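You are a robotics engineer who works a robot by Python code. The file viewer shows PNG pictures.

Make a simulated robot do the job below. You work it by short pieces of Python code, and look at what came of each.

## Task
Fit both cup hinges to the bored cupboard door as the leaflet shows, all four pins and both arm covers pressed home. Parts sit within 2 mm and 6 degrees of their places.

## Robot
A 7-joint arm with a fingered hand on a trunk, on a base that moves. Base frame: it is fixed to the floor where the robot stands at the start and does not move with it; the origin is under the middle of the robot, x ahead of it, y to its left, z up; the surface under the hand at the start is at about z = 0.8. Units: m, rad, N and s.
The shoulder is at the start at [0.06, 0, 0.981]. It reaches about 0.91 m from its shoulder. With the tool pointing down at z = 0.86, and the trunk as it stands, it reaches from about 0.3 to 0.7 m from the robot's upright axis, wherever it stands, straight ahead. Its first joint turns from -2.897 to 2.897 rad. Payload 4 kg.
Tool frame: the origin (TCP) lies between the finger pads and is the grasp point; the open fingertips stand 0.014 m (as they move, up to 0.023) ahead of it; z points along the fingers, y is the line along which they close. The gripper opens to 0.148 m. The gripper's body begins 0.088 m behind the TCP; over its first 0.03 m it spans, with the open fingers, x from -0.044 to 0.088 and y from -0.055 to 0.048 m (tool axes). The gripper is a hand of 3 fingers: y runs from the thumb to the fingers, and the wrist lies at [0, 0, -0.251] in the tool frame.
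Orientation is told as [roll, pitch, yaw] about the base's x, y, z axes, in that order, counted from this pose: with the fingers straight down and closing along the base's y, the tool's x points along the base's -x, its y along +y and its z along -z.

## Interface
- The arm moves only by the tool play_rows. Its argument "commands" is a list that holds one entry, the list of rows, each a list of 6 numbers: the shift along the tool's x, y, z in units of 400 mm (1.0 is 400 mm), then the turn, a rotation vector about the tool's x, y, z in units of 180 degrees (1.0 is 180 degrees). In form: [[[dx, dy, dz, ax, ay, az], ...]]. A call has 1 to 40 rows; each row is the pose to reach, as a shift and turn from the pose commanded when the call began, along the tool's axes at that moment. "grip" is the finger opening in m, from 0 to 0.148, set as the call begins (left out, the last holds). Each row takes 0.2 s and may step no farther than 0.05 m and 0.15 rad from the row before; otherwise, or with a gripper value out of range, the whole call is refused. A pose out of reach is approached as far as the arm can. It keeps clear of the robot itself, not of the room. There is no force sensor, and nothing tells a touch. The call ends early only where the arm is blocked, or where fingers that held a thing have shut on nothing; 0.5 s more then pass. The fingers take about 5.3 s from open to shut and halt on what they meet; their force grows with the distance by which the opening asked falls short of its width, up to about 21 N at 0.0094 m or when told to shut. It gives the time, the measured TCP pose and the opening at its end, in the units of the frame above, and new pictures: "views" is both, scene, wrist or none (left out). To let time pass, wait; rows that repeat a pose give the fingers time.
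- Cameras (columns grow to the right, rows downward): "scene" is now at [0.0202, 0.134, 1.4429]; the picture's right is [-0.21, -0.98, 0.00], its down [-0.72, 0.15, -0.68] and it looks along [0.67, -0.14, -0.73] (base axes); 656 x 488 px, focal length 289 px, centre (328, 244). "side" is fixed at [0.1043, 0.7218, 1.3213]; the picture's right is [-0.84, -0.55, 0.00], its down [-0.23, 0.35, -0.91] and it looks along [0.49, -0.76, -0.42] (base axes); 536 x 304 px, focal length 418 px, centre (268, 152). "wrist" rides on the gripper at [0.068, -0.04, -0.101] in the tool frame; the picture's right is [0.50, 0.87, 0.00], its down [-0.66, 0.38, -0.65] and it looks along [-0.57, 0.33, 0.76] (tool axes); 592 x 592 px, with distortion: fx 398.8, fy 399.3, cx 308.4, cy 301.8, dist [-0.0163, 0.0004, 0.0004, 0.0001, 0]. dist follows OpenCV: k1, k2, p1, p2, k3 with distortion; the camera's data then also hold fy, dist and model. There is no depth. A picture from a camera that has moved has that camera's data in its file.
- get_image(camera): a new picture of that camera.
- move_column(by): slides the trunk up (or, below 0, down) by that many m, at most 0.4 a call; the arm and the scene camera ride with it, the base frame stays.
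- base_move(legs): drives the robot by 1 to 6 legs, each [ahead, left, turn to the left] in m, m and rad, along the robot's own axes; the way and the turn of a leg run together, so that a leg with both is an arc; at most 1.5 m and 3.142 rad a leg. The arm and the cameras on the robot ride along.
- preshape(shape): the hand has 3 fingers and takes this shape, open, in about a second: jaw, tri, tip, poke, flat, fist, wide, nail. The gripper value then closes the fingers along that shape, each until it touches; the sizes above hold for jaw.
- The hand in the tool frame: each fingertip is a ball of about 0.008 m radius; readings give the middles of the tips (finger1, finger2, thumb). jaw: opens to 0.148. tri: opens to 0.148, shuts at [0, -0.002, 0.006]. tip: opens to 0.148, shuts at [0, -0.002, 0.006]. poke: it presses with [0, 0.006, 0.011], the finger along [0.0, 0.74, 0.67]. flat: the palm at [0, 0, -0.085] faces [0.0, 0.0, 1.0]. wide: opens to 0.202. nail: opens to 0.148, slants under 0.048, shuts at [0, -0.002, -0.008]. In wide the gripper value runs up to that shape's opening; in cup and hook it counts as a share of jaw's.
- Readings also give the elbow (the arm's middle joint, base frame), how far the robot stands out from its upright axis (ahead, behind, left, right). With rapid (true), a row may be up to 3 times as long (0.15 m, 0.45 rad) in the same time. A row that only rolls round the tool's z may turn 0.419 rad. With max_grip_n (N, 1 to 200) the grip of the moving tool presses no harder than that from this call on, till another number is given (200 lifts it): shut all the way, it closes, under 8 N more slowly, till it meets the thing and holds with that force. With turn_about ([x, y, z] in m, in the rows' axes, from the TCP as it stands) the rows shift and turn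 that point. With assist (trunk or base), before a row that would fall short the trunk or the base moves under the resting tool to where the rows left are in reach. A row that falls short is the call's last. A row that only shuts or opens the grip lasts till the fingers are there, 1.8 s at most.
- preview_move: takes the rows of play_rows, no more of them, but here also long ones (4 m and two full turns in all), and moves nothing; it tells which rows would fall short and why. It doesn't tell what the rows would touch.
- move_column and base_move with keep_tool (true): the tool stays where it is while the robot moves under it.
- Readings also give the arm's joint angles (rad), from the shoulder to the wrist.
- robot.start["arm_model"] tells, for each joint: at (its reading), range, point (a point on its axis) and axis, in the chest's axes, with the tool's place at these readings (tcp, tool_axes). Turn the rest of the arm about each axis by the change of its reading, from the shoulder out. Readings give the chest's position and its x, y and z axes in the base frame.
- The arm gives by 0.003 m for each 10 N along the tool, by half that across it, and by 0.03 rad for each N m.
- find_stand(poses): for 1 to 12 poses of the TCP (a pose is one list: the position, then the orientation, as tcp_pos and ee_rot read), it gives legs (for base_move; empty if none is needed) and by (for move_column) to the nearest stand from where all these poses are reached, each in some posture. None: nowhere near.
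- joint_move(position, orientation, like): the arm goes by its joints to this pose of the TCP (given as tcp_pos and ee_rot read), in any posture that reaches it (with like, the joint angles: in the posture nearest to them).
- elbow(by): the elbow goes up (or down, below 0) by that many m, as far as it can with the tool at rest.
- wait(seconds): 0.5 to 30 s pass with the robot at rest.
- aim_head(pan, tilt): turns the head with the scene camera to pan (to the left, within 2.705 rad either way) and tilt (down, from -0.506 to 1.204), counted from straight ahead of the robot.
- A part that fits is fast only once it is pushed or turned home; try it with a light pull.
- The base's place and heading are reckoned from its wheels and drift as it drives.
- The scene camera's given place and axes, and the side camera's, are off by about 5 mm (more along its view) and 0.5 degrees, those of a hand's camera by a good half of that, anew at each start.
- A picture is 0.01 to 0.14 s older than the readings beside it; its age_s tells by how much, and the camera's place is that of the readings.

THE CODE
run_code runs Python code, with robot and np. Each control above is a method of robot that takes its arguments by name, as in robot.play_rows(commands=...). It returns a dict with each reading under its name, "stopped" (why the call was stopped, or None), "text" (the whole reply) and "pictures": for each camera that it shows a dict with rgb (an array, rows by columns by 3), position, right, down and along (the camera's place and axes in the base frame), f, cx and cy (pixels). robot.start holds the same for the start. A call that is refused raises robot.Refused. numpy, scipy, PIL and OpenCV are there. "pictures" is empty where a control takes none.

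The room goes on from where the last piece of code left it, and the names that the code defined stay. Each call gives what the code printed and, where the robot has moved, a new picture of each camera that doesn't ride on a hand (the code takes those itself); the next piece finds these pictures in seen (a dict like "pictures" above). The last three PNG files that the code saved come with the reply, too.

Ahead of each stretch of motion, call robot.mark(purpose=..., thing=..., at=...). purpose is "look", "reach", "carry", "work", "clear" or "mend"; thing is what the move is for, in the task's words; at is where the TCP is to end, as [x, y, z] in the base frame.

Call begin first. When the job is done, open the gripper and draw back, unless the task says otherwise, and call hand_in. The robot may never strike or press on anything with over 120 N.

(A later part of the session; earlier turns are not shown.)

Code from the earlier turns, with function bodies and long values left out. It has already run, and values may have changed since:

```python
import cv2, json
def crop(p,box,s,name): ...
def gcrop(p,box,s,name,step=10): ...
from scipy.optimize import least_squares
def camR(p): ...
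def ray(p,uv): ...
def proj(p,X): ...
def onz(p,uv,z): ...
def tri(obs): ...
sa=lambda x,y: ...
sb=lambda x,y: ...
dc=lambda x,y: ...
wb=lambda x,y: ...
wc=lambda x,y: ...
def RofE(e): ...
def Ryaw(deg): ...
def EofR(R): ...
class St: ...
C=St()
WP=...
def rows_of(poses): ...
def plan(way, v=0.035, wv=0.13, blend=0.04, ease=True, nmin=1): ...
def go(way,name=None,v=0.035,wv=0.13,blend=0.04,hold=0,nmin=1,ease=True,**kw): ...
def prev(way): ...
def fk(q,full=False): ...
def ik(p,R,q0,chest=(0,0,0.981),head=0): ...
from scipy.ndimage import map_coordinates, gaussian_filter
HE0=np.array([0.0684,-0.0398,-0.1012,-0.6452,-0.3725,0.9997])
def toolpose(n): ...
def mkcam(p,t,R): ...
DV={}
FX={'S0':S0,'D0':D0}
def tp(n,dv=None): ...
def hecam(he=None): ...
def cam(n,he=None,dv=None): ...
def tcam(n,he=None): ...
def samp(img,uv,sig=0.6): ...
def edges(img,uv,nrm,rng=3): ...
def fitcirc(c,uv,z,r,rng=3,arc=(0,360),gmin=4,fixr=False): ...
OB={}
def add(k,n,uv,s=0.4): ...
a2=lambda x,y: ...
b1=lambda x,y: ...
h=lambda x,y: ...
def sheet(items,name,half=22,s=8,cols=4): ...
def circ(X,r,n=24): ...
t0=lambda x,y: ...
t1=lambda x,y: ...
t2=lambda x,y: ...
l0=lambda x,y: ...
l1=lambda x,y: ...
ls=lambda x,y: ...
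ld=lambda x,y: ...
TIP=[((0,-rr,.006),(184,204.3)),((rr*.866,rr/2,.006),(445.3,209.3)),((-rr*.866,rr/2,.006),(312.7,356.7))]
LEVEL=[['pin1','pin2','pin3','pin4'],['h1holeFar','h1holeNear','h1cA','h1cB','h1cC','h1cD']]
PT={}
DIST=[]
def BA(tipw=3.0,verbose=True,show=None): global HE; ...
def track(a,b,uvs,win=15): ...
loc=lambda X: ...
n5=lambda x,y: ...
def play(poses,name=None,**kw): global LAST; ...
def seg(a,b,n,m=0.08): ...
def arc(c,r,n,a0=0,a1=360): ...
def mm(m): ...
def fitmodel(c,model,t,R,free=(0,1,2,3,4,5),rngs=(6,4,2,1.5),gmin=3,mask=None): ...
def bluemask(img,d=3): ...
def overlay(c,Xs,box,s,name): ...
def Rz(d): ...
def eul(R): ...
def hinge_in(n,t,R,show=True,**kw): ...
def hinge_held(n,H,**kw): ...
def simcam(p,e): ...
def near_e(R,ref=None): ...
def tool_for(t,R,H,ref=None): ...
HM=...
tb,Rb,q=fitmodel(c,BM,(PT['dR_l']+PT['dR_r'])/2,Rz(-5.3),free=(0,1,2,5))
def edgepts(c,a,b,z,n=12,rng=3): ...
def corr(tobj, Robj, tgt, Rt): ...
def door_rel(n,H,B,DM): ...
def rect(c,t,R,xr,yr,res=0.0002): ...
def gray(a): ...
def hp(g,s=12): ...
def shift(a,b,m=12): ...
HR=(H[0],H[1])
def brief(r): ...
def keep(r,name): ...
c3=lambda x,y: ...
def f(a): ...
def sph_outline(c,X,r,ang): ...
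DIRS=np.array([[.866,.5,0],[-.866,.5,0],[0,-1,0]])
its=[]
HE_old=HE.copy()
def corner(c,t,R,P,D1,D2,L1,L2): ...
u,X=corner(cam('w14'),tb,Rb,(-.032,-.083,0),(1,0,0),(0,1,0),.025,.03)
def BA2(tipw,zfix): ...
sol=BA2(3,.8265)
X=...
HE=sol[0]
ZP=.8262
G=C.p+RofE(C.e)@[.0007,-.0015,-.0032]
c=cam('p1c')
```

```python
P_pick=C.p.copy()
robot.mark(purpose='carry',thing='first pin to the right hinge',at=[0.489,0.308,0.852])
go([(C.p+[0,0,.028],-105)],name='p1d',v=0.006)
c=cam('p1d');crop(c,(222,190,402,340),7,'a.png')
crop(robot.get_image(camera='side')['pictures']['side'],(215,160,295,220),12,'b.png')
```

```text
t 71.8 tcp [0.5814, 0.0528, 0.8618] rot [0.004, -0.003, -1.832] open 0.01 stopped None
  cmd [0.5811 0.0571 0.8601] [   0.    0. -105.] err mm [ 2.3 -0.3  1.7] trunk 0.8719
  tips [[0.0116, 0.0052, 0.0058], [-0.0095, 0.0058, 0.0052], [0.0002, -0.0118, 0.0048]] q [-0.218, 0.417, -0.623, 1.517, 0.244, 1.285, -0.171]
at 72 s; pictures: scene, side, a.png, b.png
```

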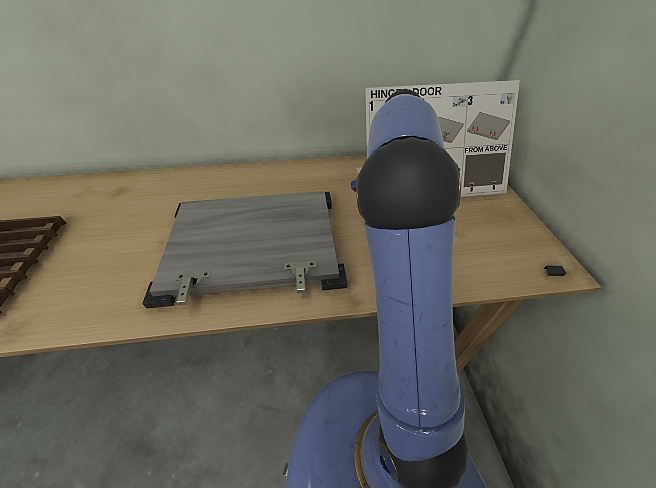

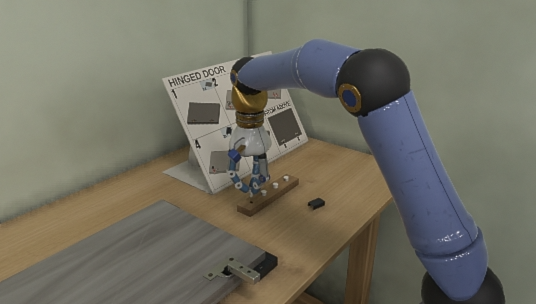

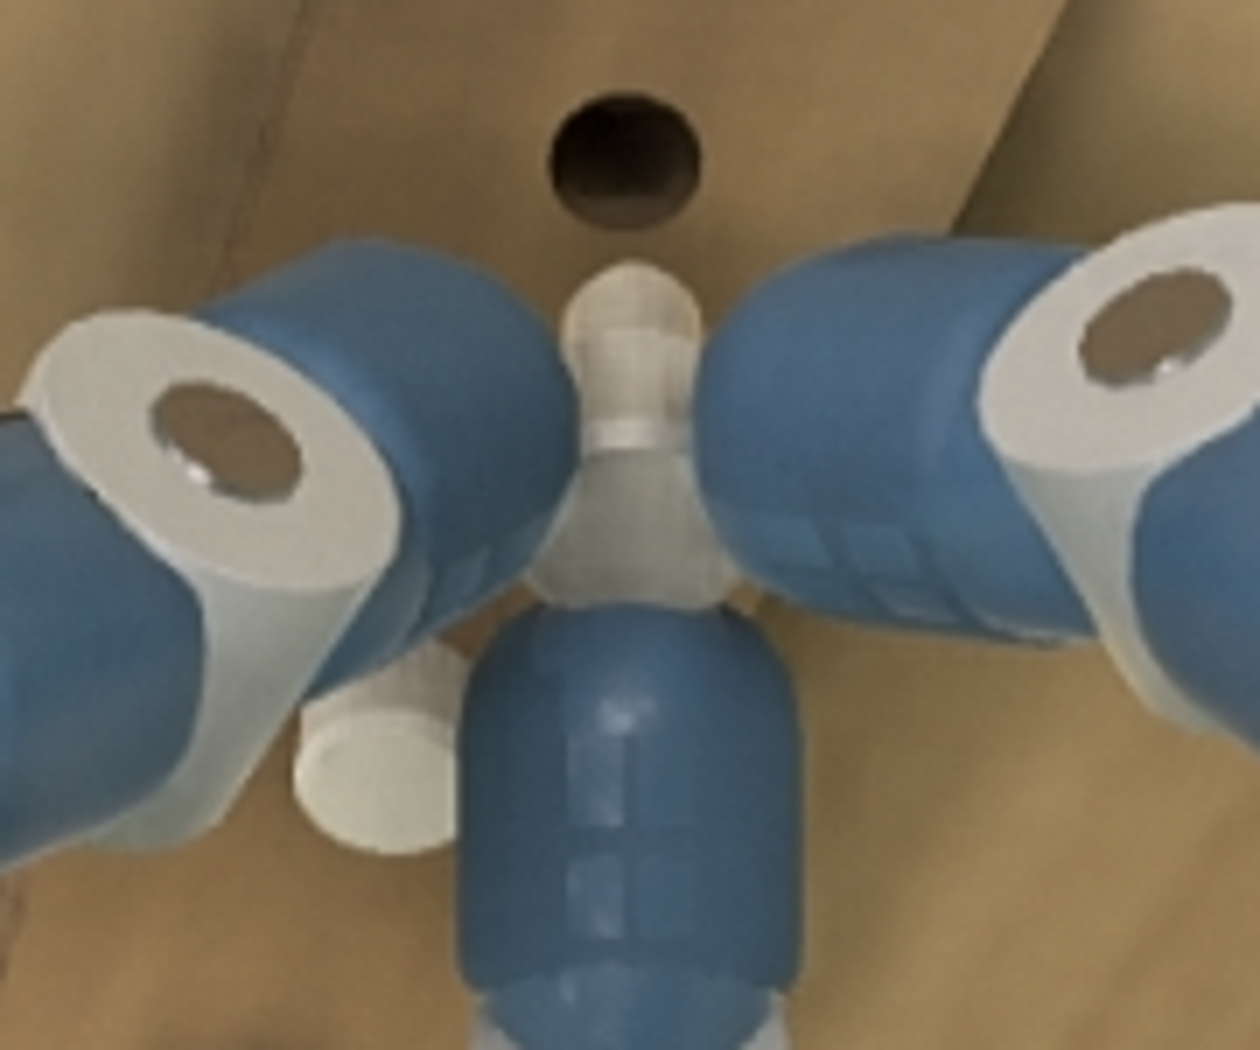

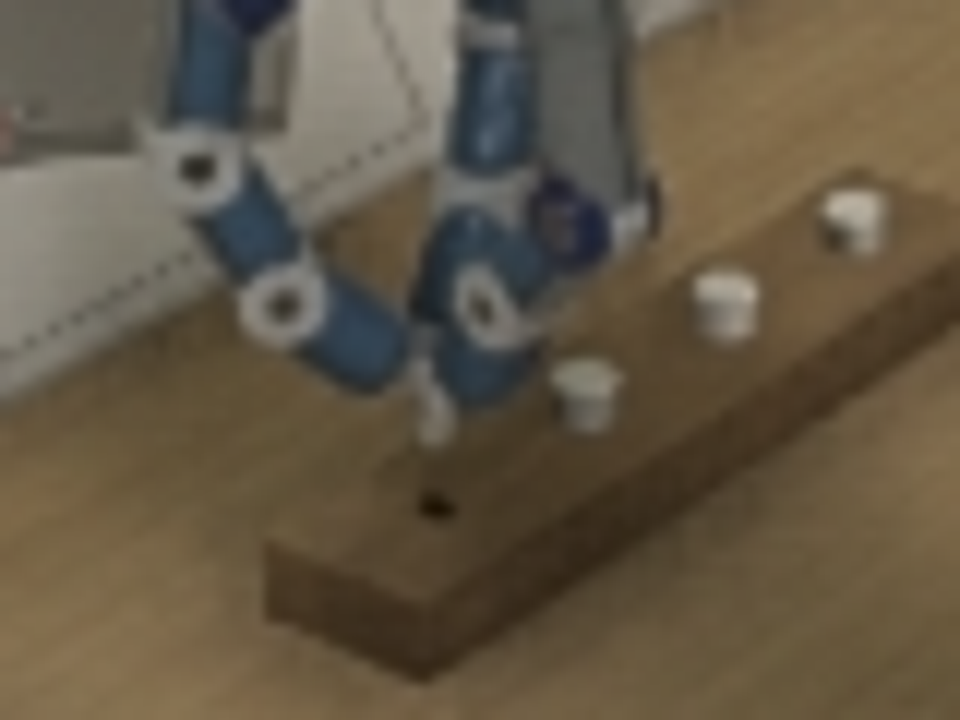

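```python
o=fitcirc(c,(311.3,213),ZP-.008,.0045);print(o,tp('p1d')[1].T@(o[1]-tp('p1d')[0])*1e3)
for n in ('p1a','p1b','p1c','p1d'): print(n,(WP[n]['position']-RofE(WP[n]['ce'])@HE0[:3]-WP[n]['cp'])*1e3)
HRn=(HR[0]+[.002,.0012,.002],Rz(-5.84));T=HRn[0]+HRn[1]@[0,.026,0]
go([((0.572,0.085,0.888),-105),((T[0]+.01,T[1]-.025,0.888),-108),((T[0],T[1],0.877),-108)],name='p1e',v=0.035,hold=1)
def in_tool(n,X): t,R=tp(n);return R.T@(np.array(X)-t)
def fingermask(img):
    m=bluemask(img,4).astype('uint8')
    cv2.fillPoly(m,[np.array([(0,592),(55,250),(120,235),(205,235),(225,220),(280,215),(312,220),(345,215),(420,200),(445,225),(520,235),(565,270),(592,592)])],1);return m>0
def hinge_at(n,t,R,rngs=(10,6,4,2,1.5),free=(0,1,2,5),show=True):
    c=cam(n);t,R,q=fitmodel(c,HM[:-32],t,R,free=free,rngs=rngs,mask=fingermask(c['rgb']));print(n,'hinge',t,eul(R),q)
    if show: overlay(c,[t+HM[:,:3]@R.T],(130,100,490,400),3.3,'a.png')
    return t,R
HRn=hinge_at('p1e',*HRn);print(in_tool('p1e',HRn[0]+HRn[1]@[0,.026,0])*1e3)
crop(robot.get_image(camera='side')['pictures']['side'],(175,230,255,290),12,'b.png')
```

```text
(array([311.3667, 213.4953]), array([0.5827, 0.0566, 0.8182]), np.float64(0.004575943049260544), np.float64(0.041396237017508455)) [ 0.1003 -0.3981 43.275 ]
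p1a [-0.7673  1.6028 -0.8   ]
p1b [0.2174 1.2064 2.8517]
p1c [-1.0149  0.442   0.6517]
p1d [ 1.0851 -0.458   0.6517]
t 74.4 tcp [0.4892, 0.3051, 0.8775] rot [-0.001, -0.004, -1.879] open 0.0096 stopped None
  cmd [0.4895 0.3082 0.877 ] [   0.    0. -108.] err mm [1.7 0.9 0.5] trunk 0.8719
  tips [[0.0098, 0.0064, 0.0059], [-0.0098, 0.0055, 0.0062], [0.0002, -0.0118, 0.0048]] q [-0.738, 0.129, -0.41, 1.792, 0.052, 1.234, 0.621]
p1e hinge [0.4869 0.2839 0.8366] [ 0.   0.  -5.6] (0.09, 36)
[ 0.7649 -1.0933 40.7556]
at 74 s; pictures: scene, side, a.png, b.png
```

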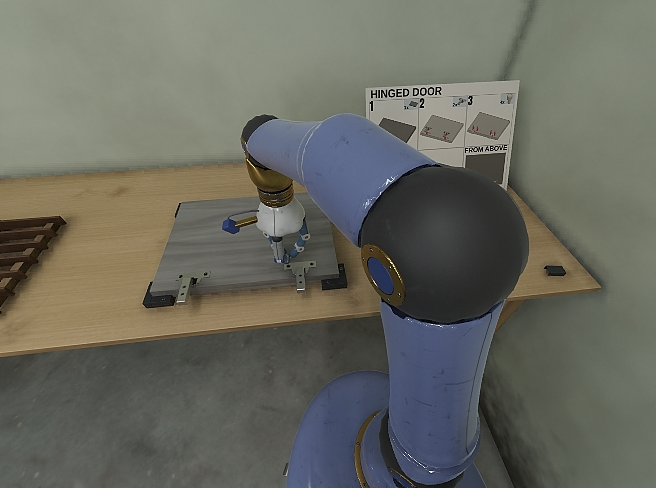

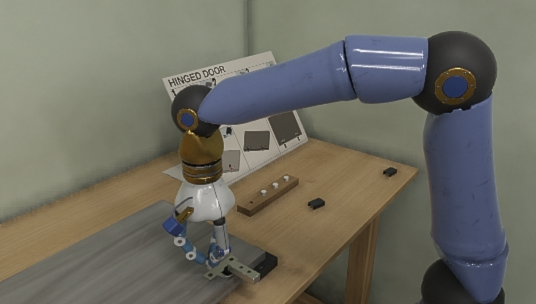

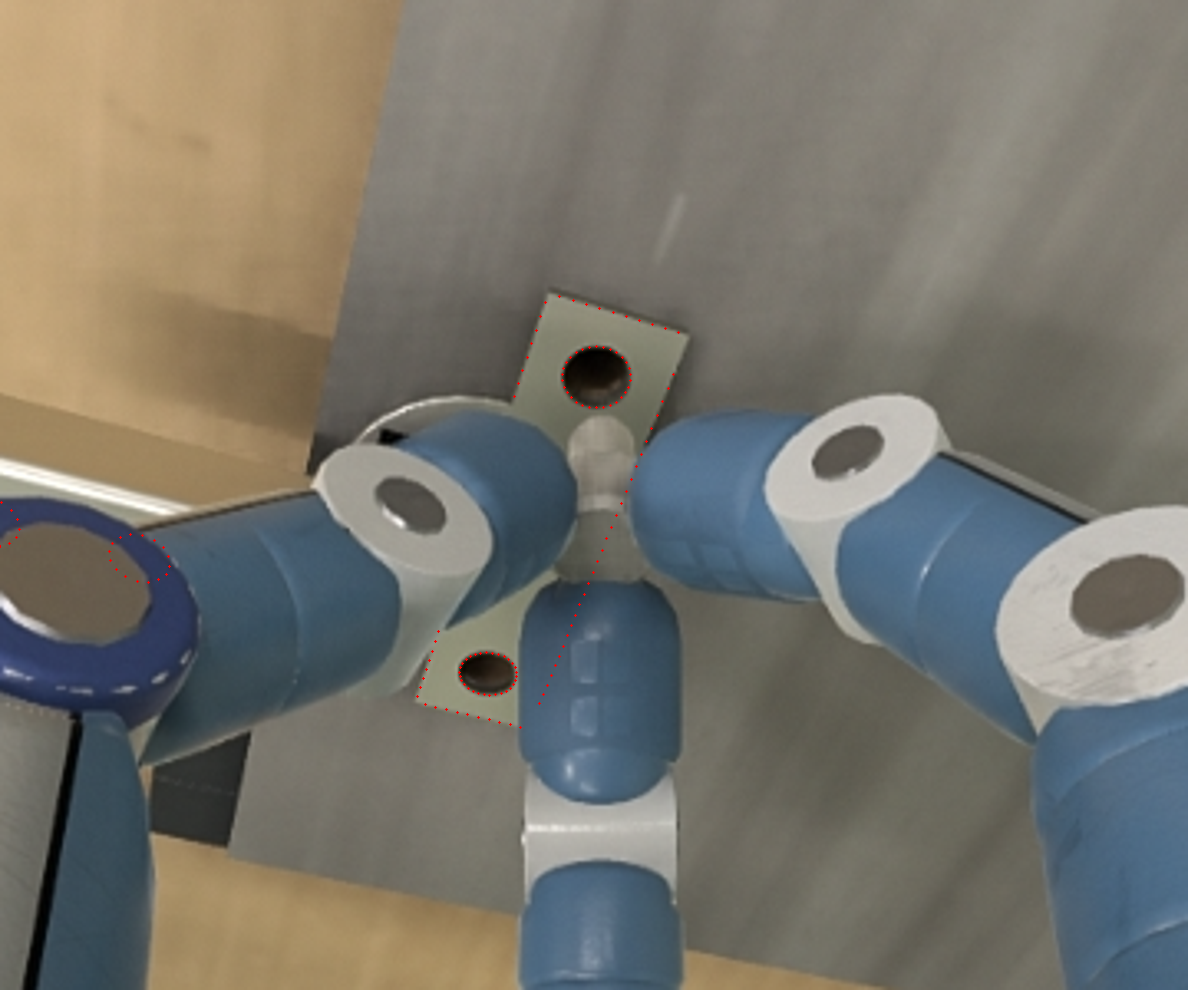

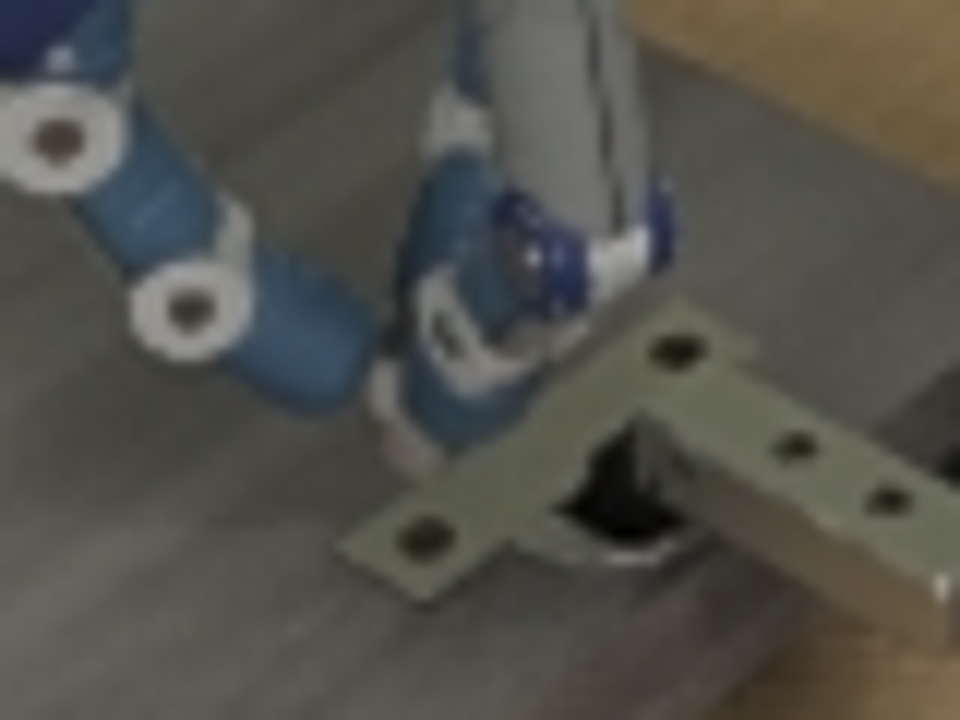

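```python
def fingermask(img):
    m=bluemask(img,3).astype('uint8')
    cv2.fillPoly(m,[np.array([(0,592),(62,255),(125,244),(165,254),(222,244),(232,230),(262,236),(283,265),(272,290),(254,313),(235,316),(178,338),(170,500)]),np.array([(592,592),(575,275),(520,248),(455,250),(420,232),(408,215),(370,228),(358,250),(382,298),(440,328),(470,500)]),np.array([(284,300),(340,300),(348,520),(278,520)])],1);m[495:]=1;return m>0
HRn=hinge_at('p1e',*HRn,rngs=(3,2,1.5),show=False);T=HRn[0]+HRn[1]@[-.00025,.026,0];d=in_tool('p1e',T);print(d*1e3)
sheet([(WP[n]['rgb'],(312,245),[]) for n in ('p1d','p1e')],'c.png',45,7)
PINT=np.array([0.0001,-0.0002,0.0145])   # head's underside in the tool frame
PS=C.p+T-(tp('p1e')[0]+tp('p1e')[1]@PINT);print('seat cmd',PS)
robot.mark(purpose='work',thing='first pin into the right hinge',at=PS.tolist())
go([(PS+[0,0,.018],-108),(PS+[0,0,.006],-108)],name='p1f',v=0.003,ease=False,blend=0.002,hold=1)
HRn=hinge_at('p1f',*HRn);print(in_tool('p1f',HRn[0]+HRn[1]@[0,.026,0])*1e3)
sheet([(WP[n]['rgb'],(312,245),[]) for n in ('p1e','p1f')],'c.png',45,7)
crop(robot.get_image(camera='side')['pictures']['side'],(175,230,255,290),12,'b.png')
```

```text
p1e hinge [0.4868 0.2839 0.8365] [ 0.    0.   -5.79] (0.1, 84)
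[ 0.6781 -1.3097 40.8413]
seat cmd [0.4886 0.3091 0.8507]
t 76.1 tcp [0.4878, 0.3043, 0.8589] rot [-0.001, -0.004, -1.879] open 0.0098 stopped None
  cmd [0.4886 0.3091 0.8567] [   0.    0. -108.] err mm [ 1.2 -0.8  2.2] trunk 0.872
  tips [[0.0095, 0.0067, 0.0043], [-0.0098, 0.0055, 0.0062], [0.0002, -0.0118, 0.0048]] q [-0.735, 0.14, -0.407, 1.838, 0.058, 1.178, 0.618]
p1f hinge [0.4873 0.2841 0.8365] [ 0.    0.   -5.63] (0.09, 61)
[ 0.9845  0.0771 22.6809]
at 76 s; pictures: scene, side, a.png, c.png, b.png
```

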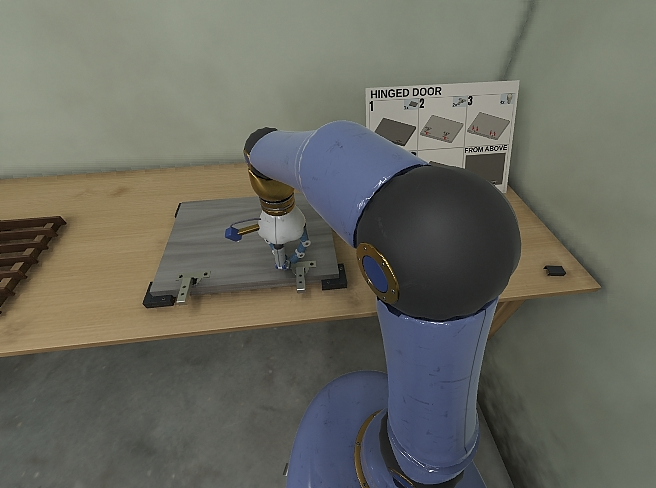

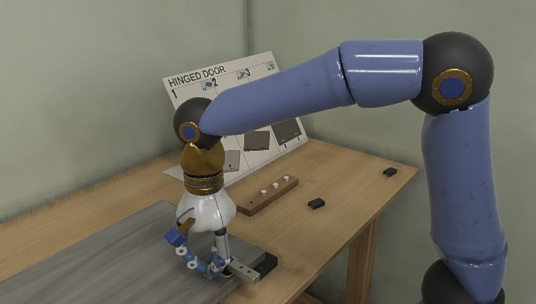

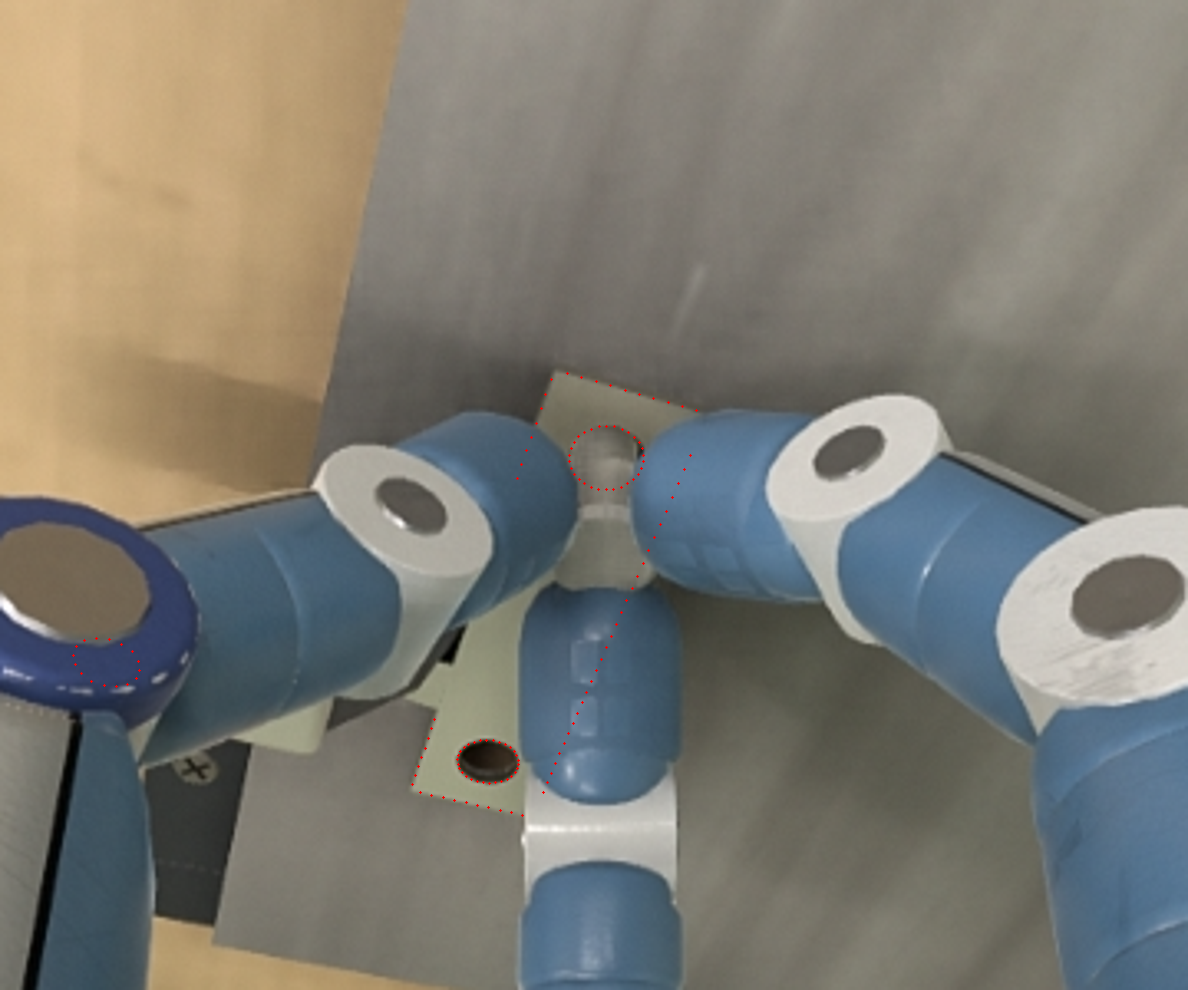

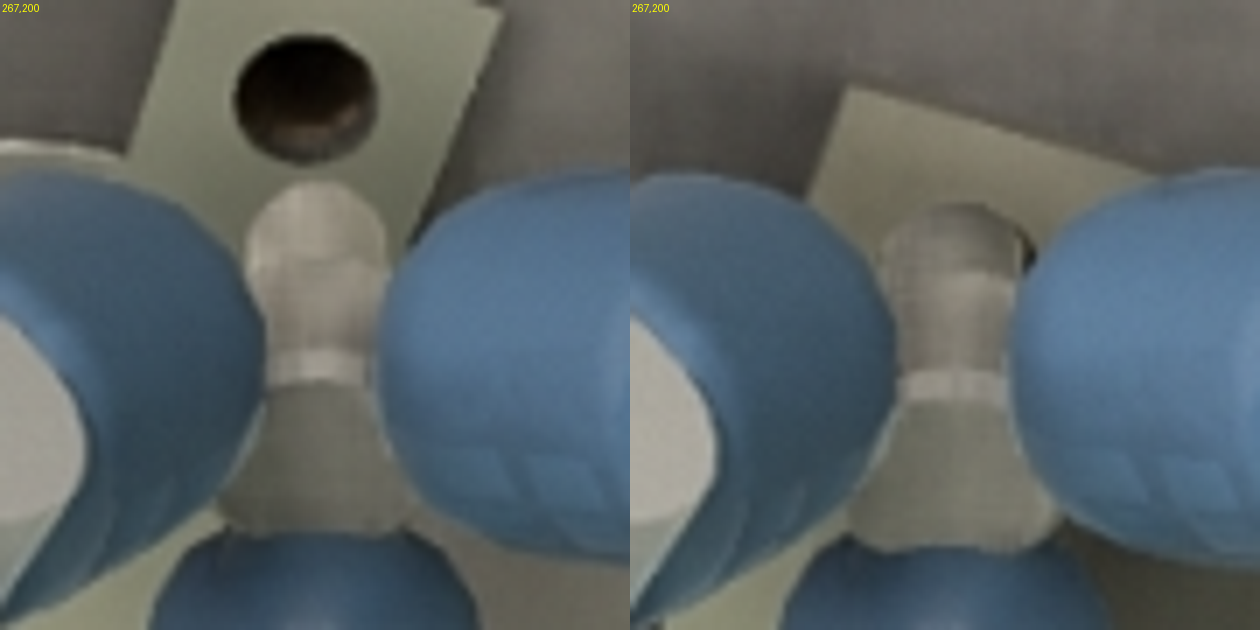

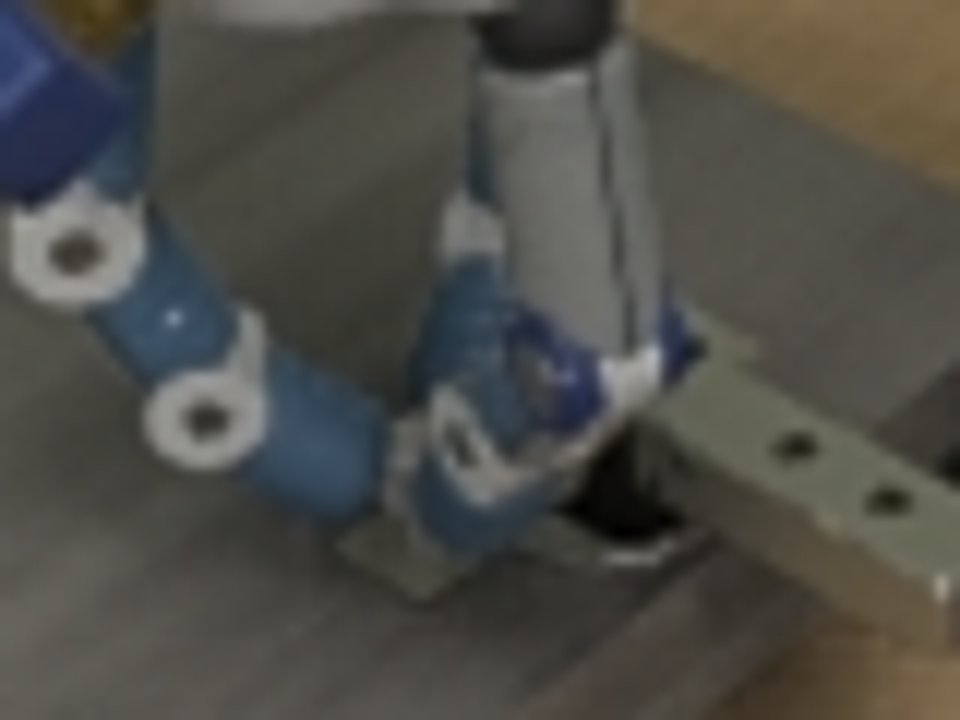

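```python
dl=RofE(C.e)@[.0009,0.0001,0];PS=PS+dl
go([(C.p+dl,-108),(C.p+dl-[0,0,.001],-108)],name='p1g',v=0.0007,ease=False,blend=0.0002,hold=1)
HRn=hinge_at('p1g',*HRn);print(in_tool('p1g',HRn[0]+HRn[1]@[0,.026,0])*1e3)
sheet([(WP[n]['rgb'],(312,245),[]) for n in ('p1f','p1g')],'c.png',45,7)
crop(robot.get_image(camera='side')['pictures']['side'],(175,230,255,290),12,'b.png')
```

```text
t 77.1 tcp [0.488, 0.3047, 0.8574] rot [-0.001, -0.004, -1.879] open 0.0105 stopped None
  cmd [0.4889 0.3099 0.8557] [   0.    0. -108.] err mm [ 1.1 -1.2  1.7] trunk 0.8719
  tips [[0.0109, 0.0059, 0.0049], [-0.0096, 0.0047, 0.0047], [0.0002, -0.0118, 0.0048]] q [-0.735, 0.141, -0.405, 1.841, 0.059, 1.175, 0.62]
p1g hinge [0.4871 0.2839 0.8358] [ 0.    0.   -5.68] (0.09, 58)
[ 0.5454  0.4168 21.0153]
at 77 s; pictures: scene, side, a.png, c.png, b.png
```

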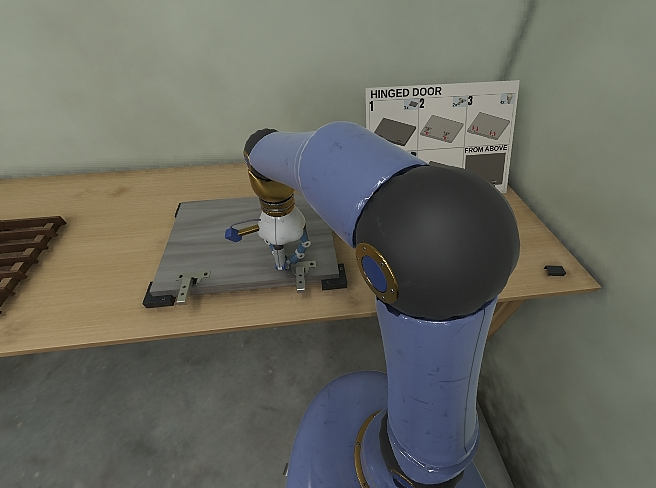

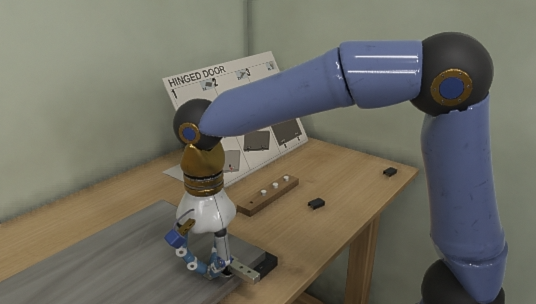

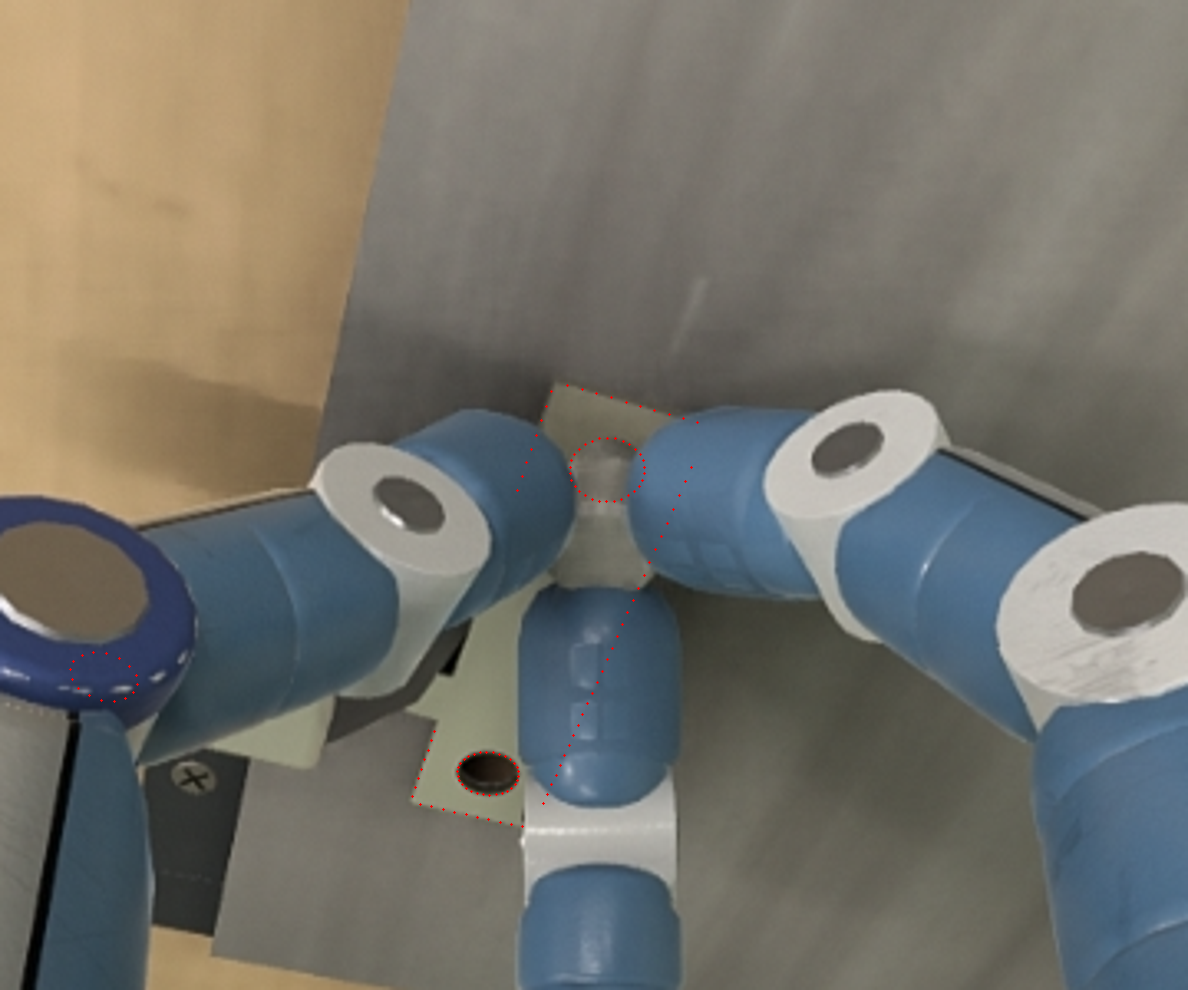

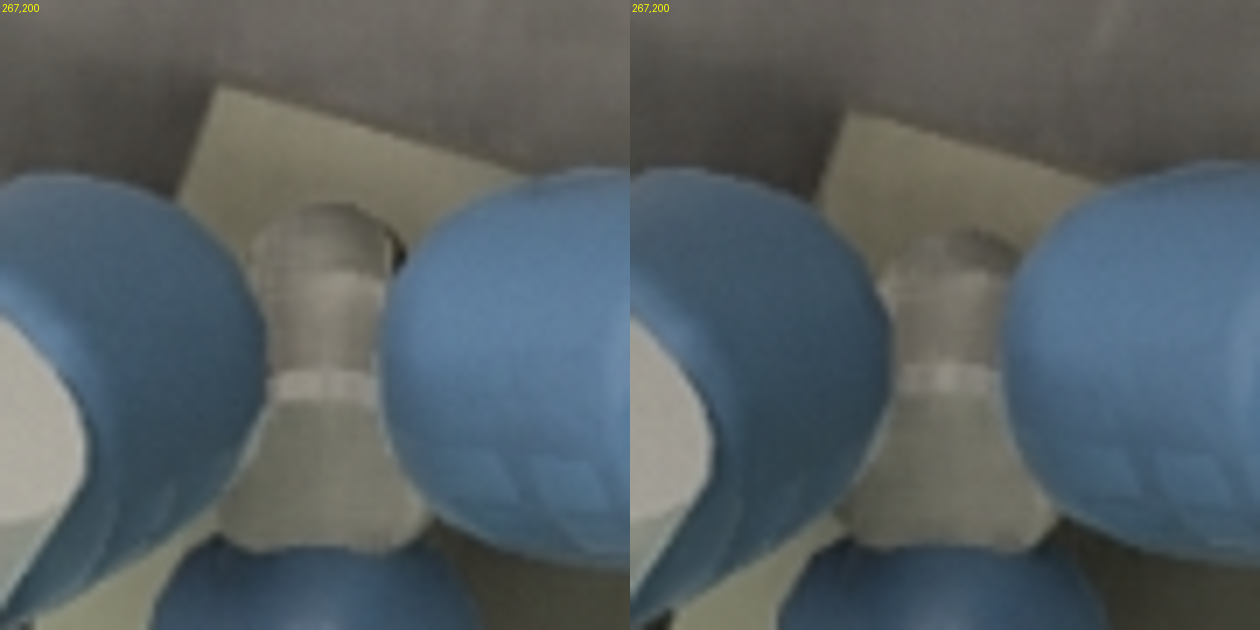

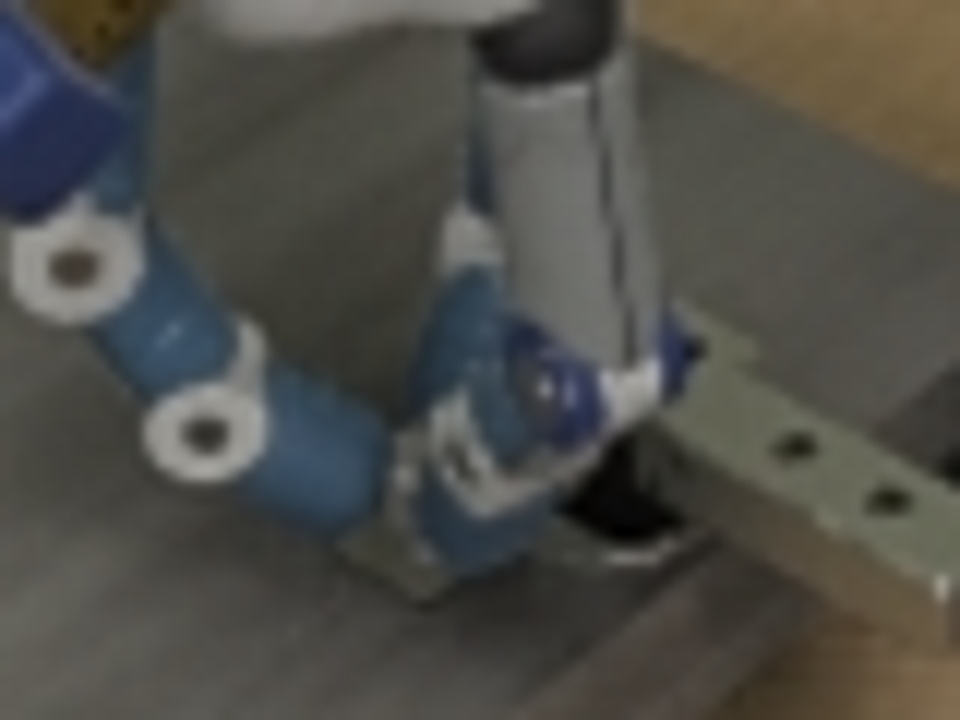

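```python
go([(C.p+RofE(C.e)@[.0003,.0002,.0068],-108)],name='p1h',v=0.0017,ease=False,hold=1,grip=0.0,max_grip_n=9)
HRn=hinge_at('p1h',*HRn);print(in_tool('p1h',HRn[0]+HRn[1]@[0,.026,0])*1e3)
sheet([(WP[n]['rgb'],(312,245),[]) for n in ('p1g','p1h')],'c.png',45,7)
crop(robot.get_image(camera='side')['pictures']['side'],(175,230,255,290),12,'b.png')
```

```text
t 78.7 tcp [0.4885, 0.306, 0.8535] rot [0.001, -0.003, -1.879] open 0.0104 stopped None
  cmd [0.4892 0.3101 0.8489] [   0.    0. -108.] err mm [ 1.3 -0.1  4.6] trunk 0.8728
  tips [[0.0105, 0.0067, 0.0047], [-0.01, 0.006, 0.0048], [0.0002, -0.0118, 0.0048]] q [-0.733, 0.147, -0.405, 1.848, 0.061, 1.161, 0.616]
p1h hinge [0.4877 0.2836 0.8364] [ 0.    0.   -6.71] (0.12, 54)
[ 0.0096  0.9807 17.6708]
at 79 s; pictures: scene, side, a.png, c.png, b.png
```

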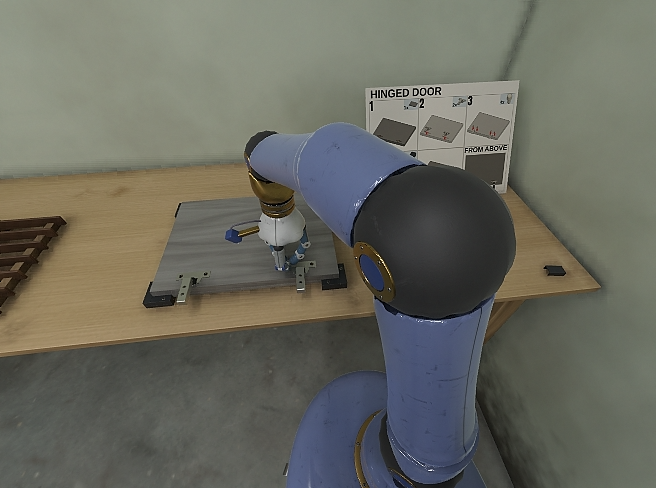

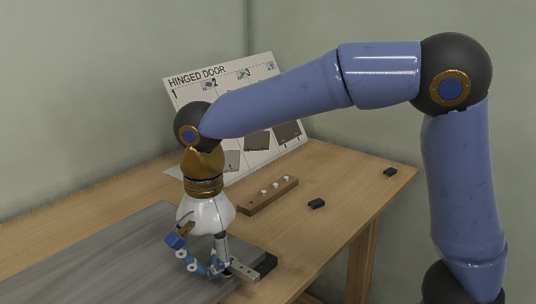

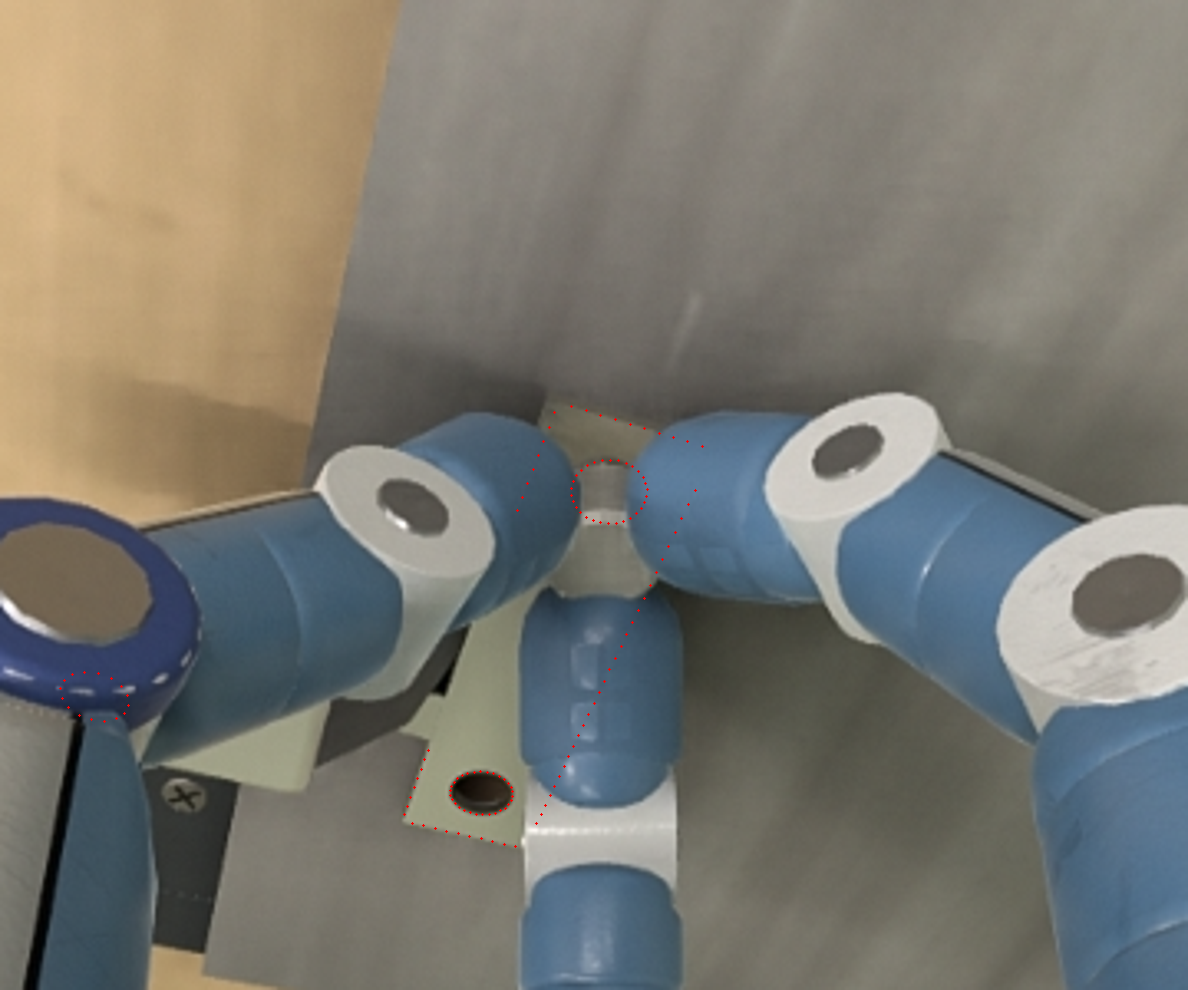

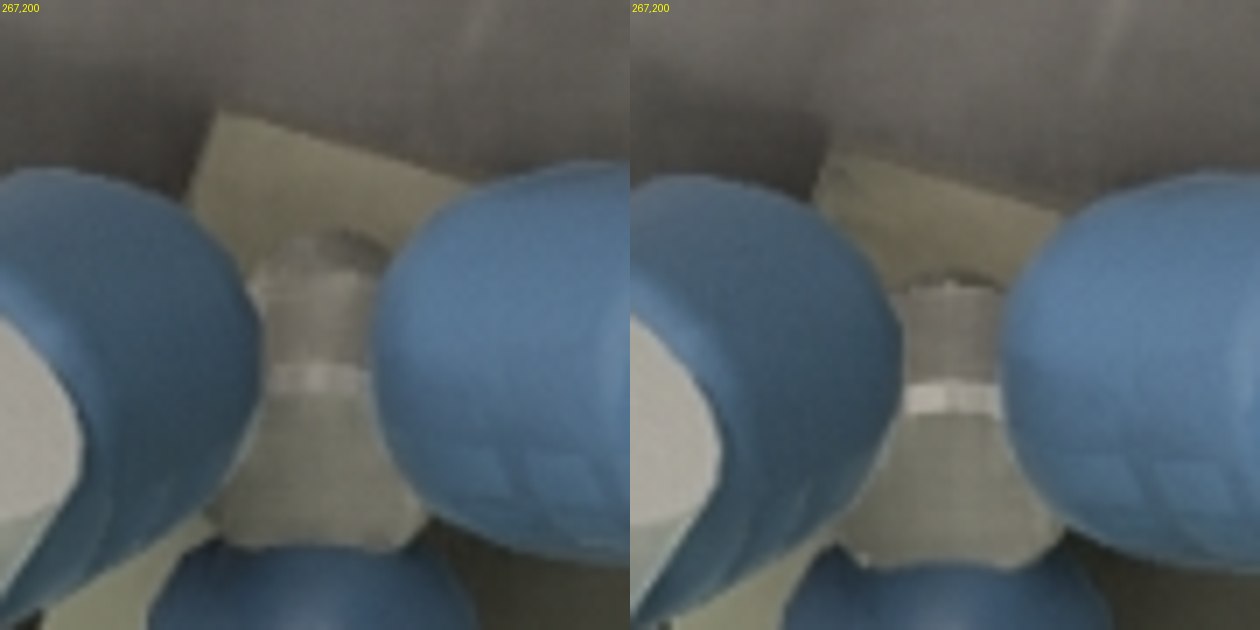

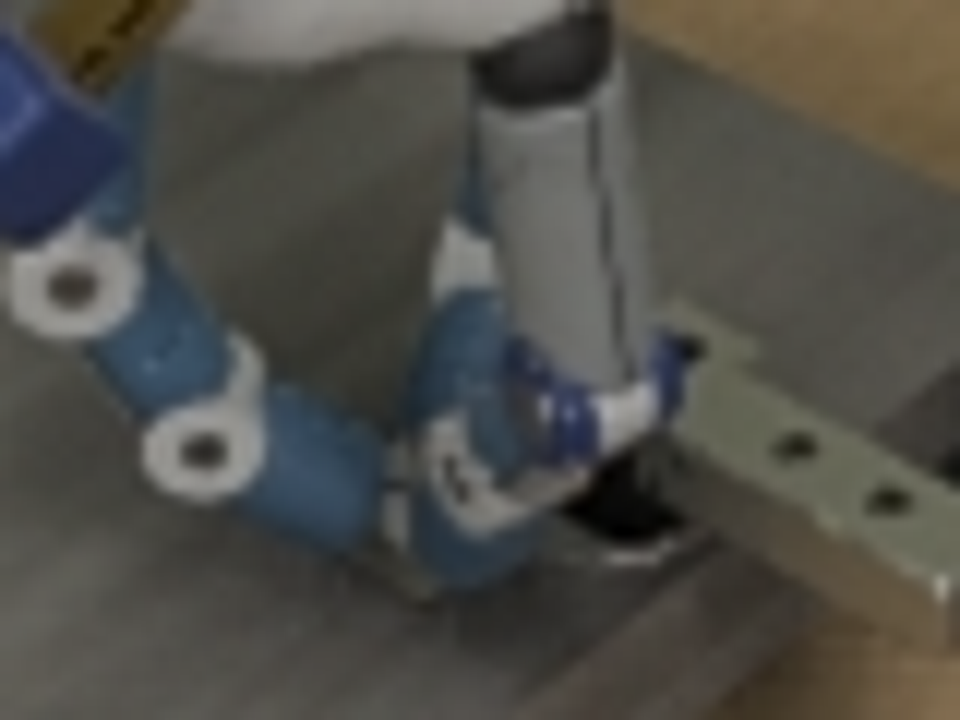

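```python
p0=C.p.copy()
play([(p0+[0,0,.003],C.e),(p0+[0,0,.004],C.e),(p0+[0,0,.005],C.e),(p0+[0,0,.011],C.e),(p0+[0,0,.017],C.e),(p0+[0,0,.019],C.e)],name='p1i',grip=0.02)
HRn=hinge_at('p1i',HRn[0],Rz(-5.7));T=HRn[0]+HRn[1]@[0,.026,0];print(in_tool('p1i',T)*1e3)
def pinmodel(c,X):
    az=np.degrees(np.arctan2(*(c['position']-X)[[1,0]]))
    return mm([arc((0,0,0),6.5,14,az-70,az+70),arc((0,0,7.5),6.5,14,az-80,az+80),arc((0,0,8.3),5.9,14,az+120,az+240)])
def pinheight(n,T,hs=np.arange(-1,12,.1)):
    c=cam(n);m=pinmodel(c,T);g=np.stack([np.stack(np.gradient(gaussian_filter(c['rgb'][...,i].astype(float),.8))) for i in range(3)]);msk=bluemask(c['rgb'],2);sc=[]
    for hh in hs:
        X=T+m[:,:3]+[0,0,hh/1e3];u=proj(c,X);Tn=proj(c,X+1e-5*m[:,3:])-u;nn=np.c_[Tn[:,1],-Tn[:,0]];nn/=np.linalg.norm(nn,axis=1)[:,None]
        co=[u[:,1]-.5,u[:,0]-.5];v=np.sqrt(sum((map_coordinates(g[i,1],co,order=1)*nn[:,0]+map_coordinates(g[i,0],co,order=1)*nn[:,1])**2 for i in range(3)))
        v=v*~msk[u[:,1].astype(int),u[:,0].astype(int)];sc.append(np.sqrt(v).reshape(3,-1).mean(1))
    sc=np.array(sc);i=sc.sum(1).argmax();w=abs(hs-hs[i])<.8
    print(n,'pin underside above seat mm',round(hs[i],1),[round(hs[w][sc[w,k].argmax()],1) for k in range(3)]);return hs[i],T+m[:,:3]+[0,0,hs[i]/1e3]
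# reference: a pin resting on the block
cb=cam('p1b');Xb=fitcirc(cb,(309.66,262.77),ZP,.0064,rng=2)[1];hb,Pb=pinheight('p1b',Xb-[0,0,.008])
hh,Pp=pinheight('p1i',T)
sheet([(WP['p1b']['rgb'],(312,250),proj(cb,Pb)),(WP['p1i']['rgb'],(312,235),proj(cam('p1i'),Pp))],'c.png',45,7)
crop(robot.get_image(camera='side')['pictures']['side'],(175,230,255,290),12,'b.png')
```

```text
t 80.1 tcp [0.4878, 0.3059, 0.8674] rot [-0.001, -0.004, -1.879] open 0.0203 stopped None
  cmd [0.4892 0.3101 0.8679] [   0.    0. -108.] err mm [ 0.6 -0.2 -0.5] trunk 0.872
  tips [[0.0152, 0.009, 0.0053], [-0.0148, 0.0095, 0.0067], [0.0, -0.0172, 0.0053]] q [-0.733, 0.133, -0.401, 1.817, 0.054, 1.206, 0.625]
p1i hinge [0.4873 0.2839 0.8371] [ 0.   0.  -5.7] (0.1, 85)
[ 0.0958  0.4642 30.8217]
p1b pin underside above seat mm 0.4 [np.float64(0.1), np.float64(0.6), np.float64(0.5)]
p1i pin underside above seat mm 5.2 [np.float64(4.7), np.float64(5.7), np.float64(5.5)]
at 80 s; pictures: scene, side, a.png, c.png, b.png
```

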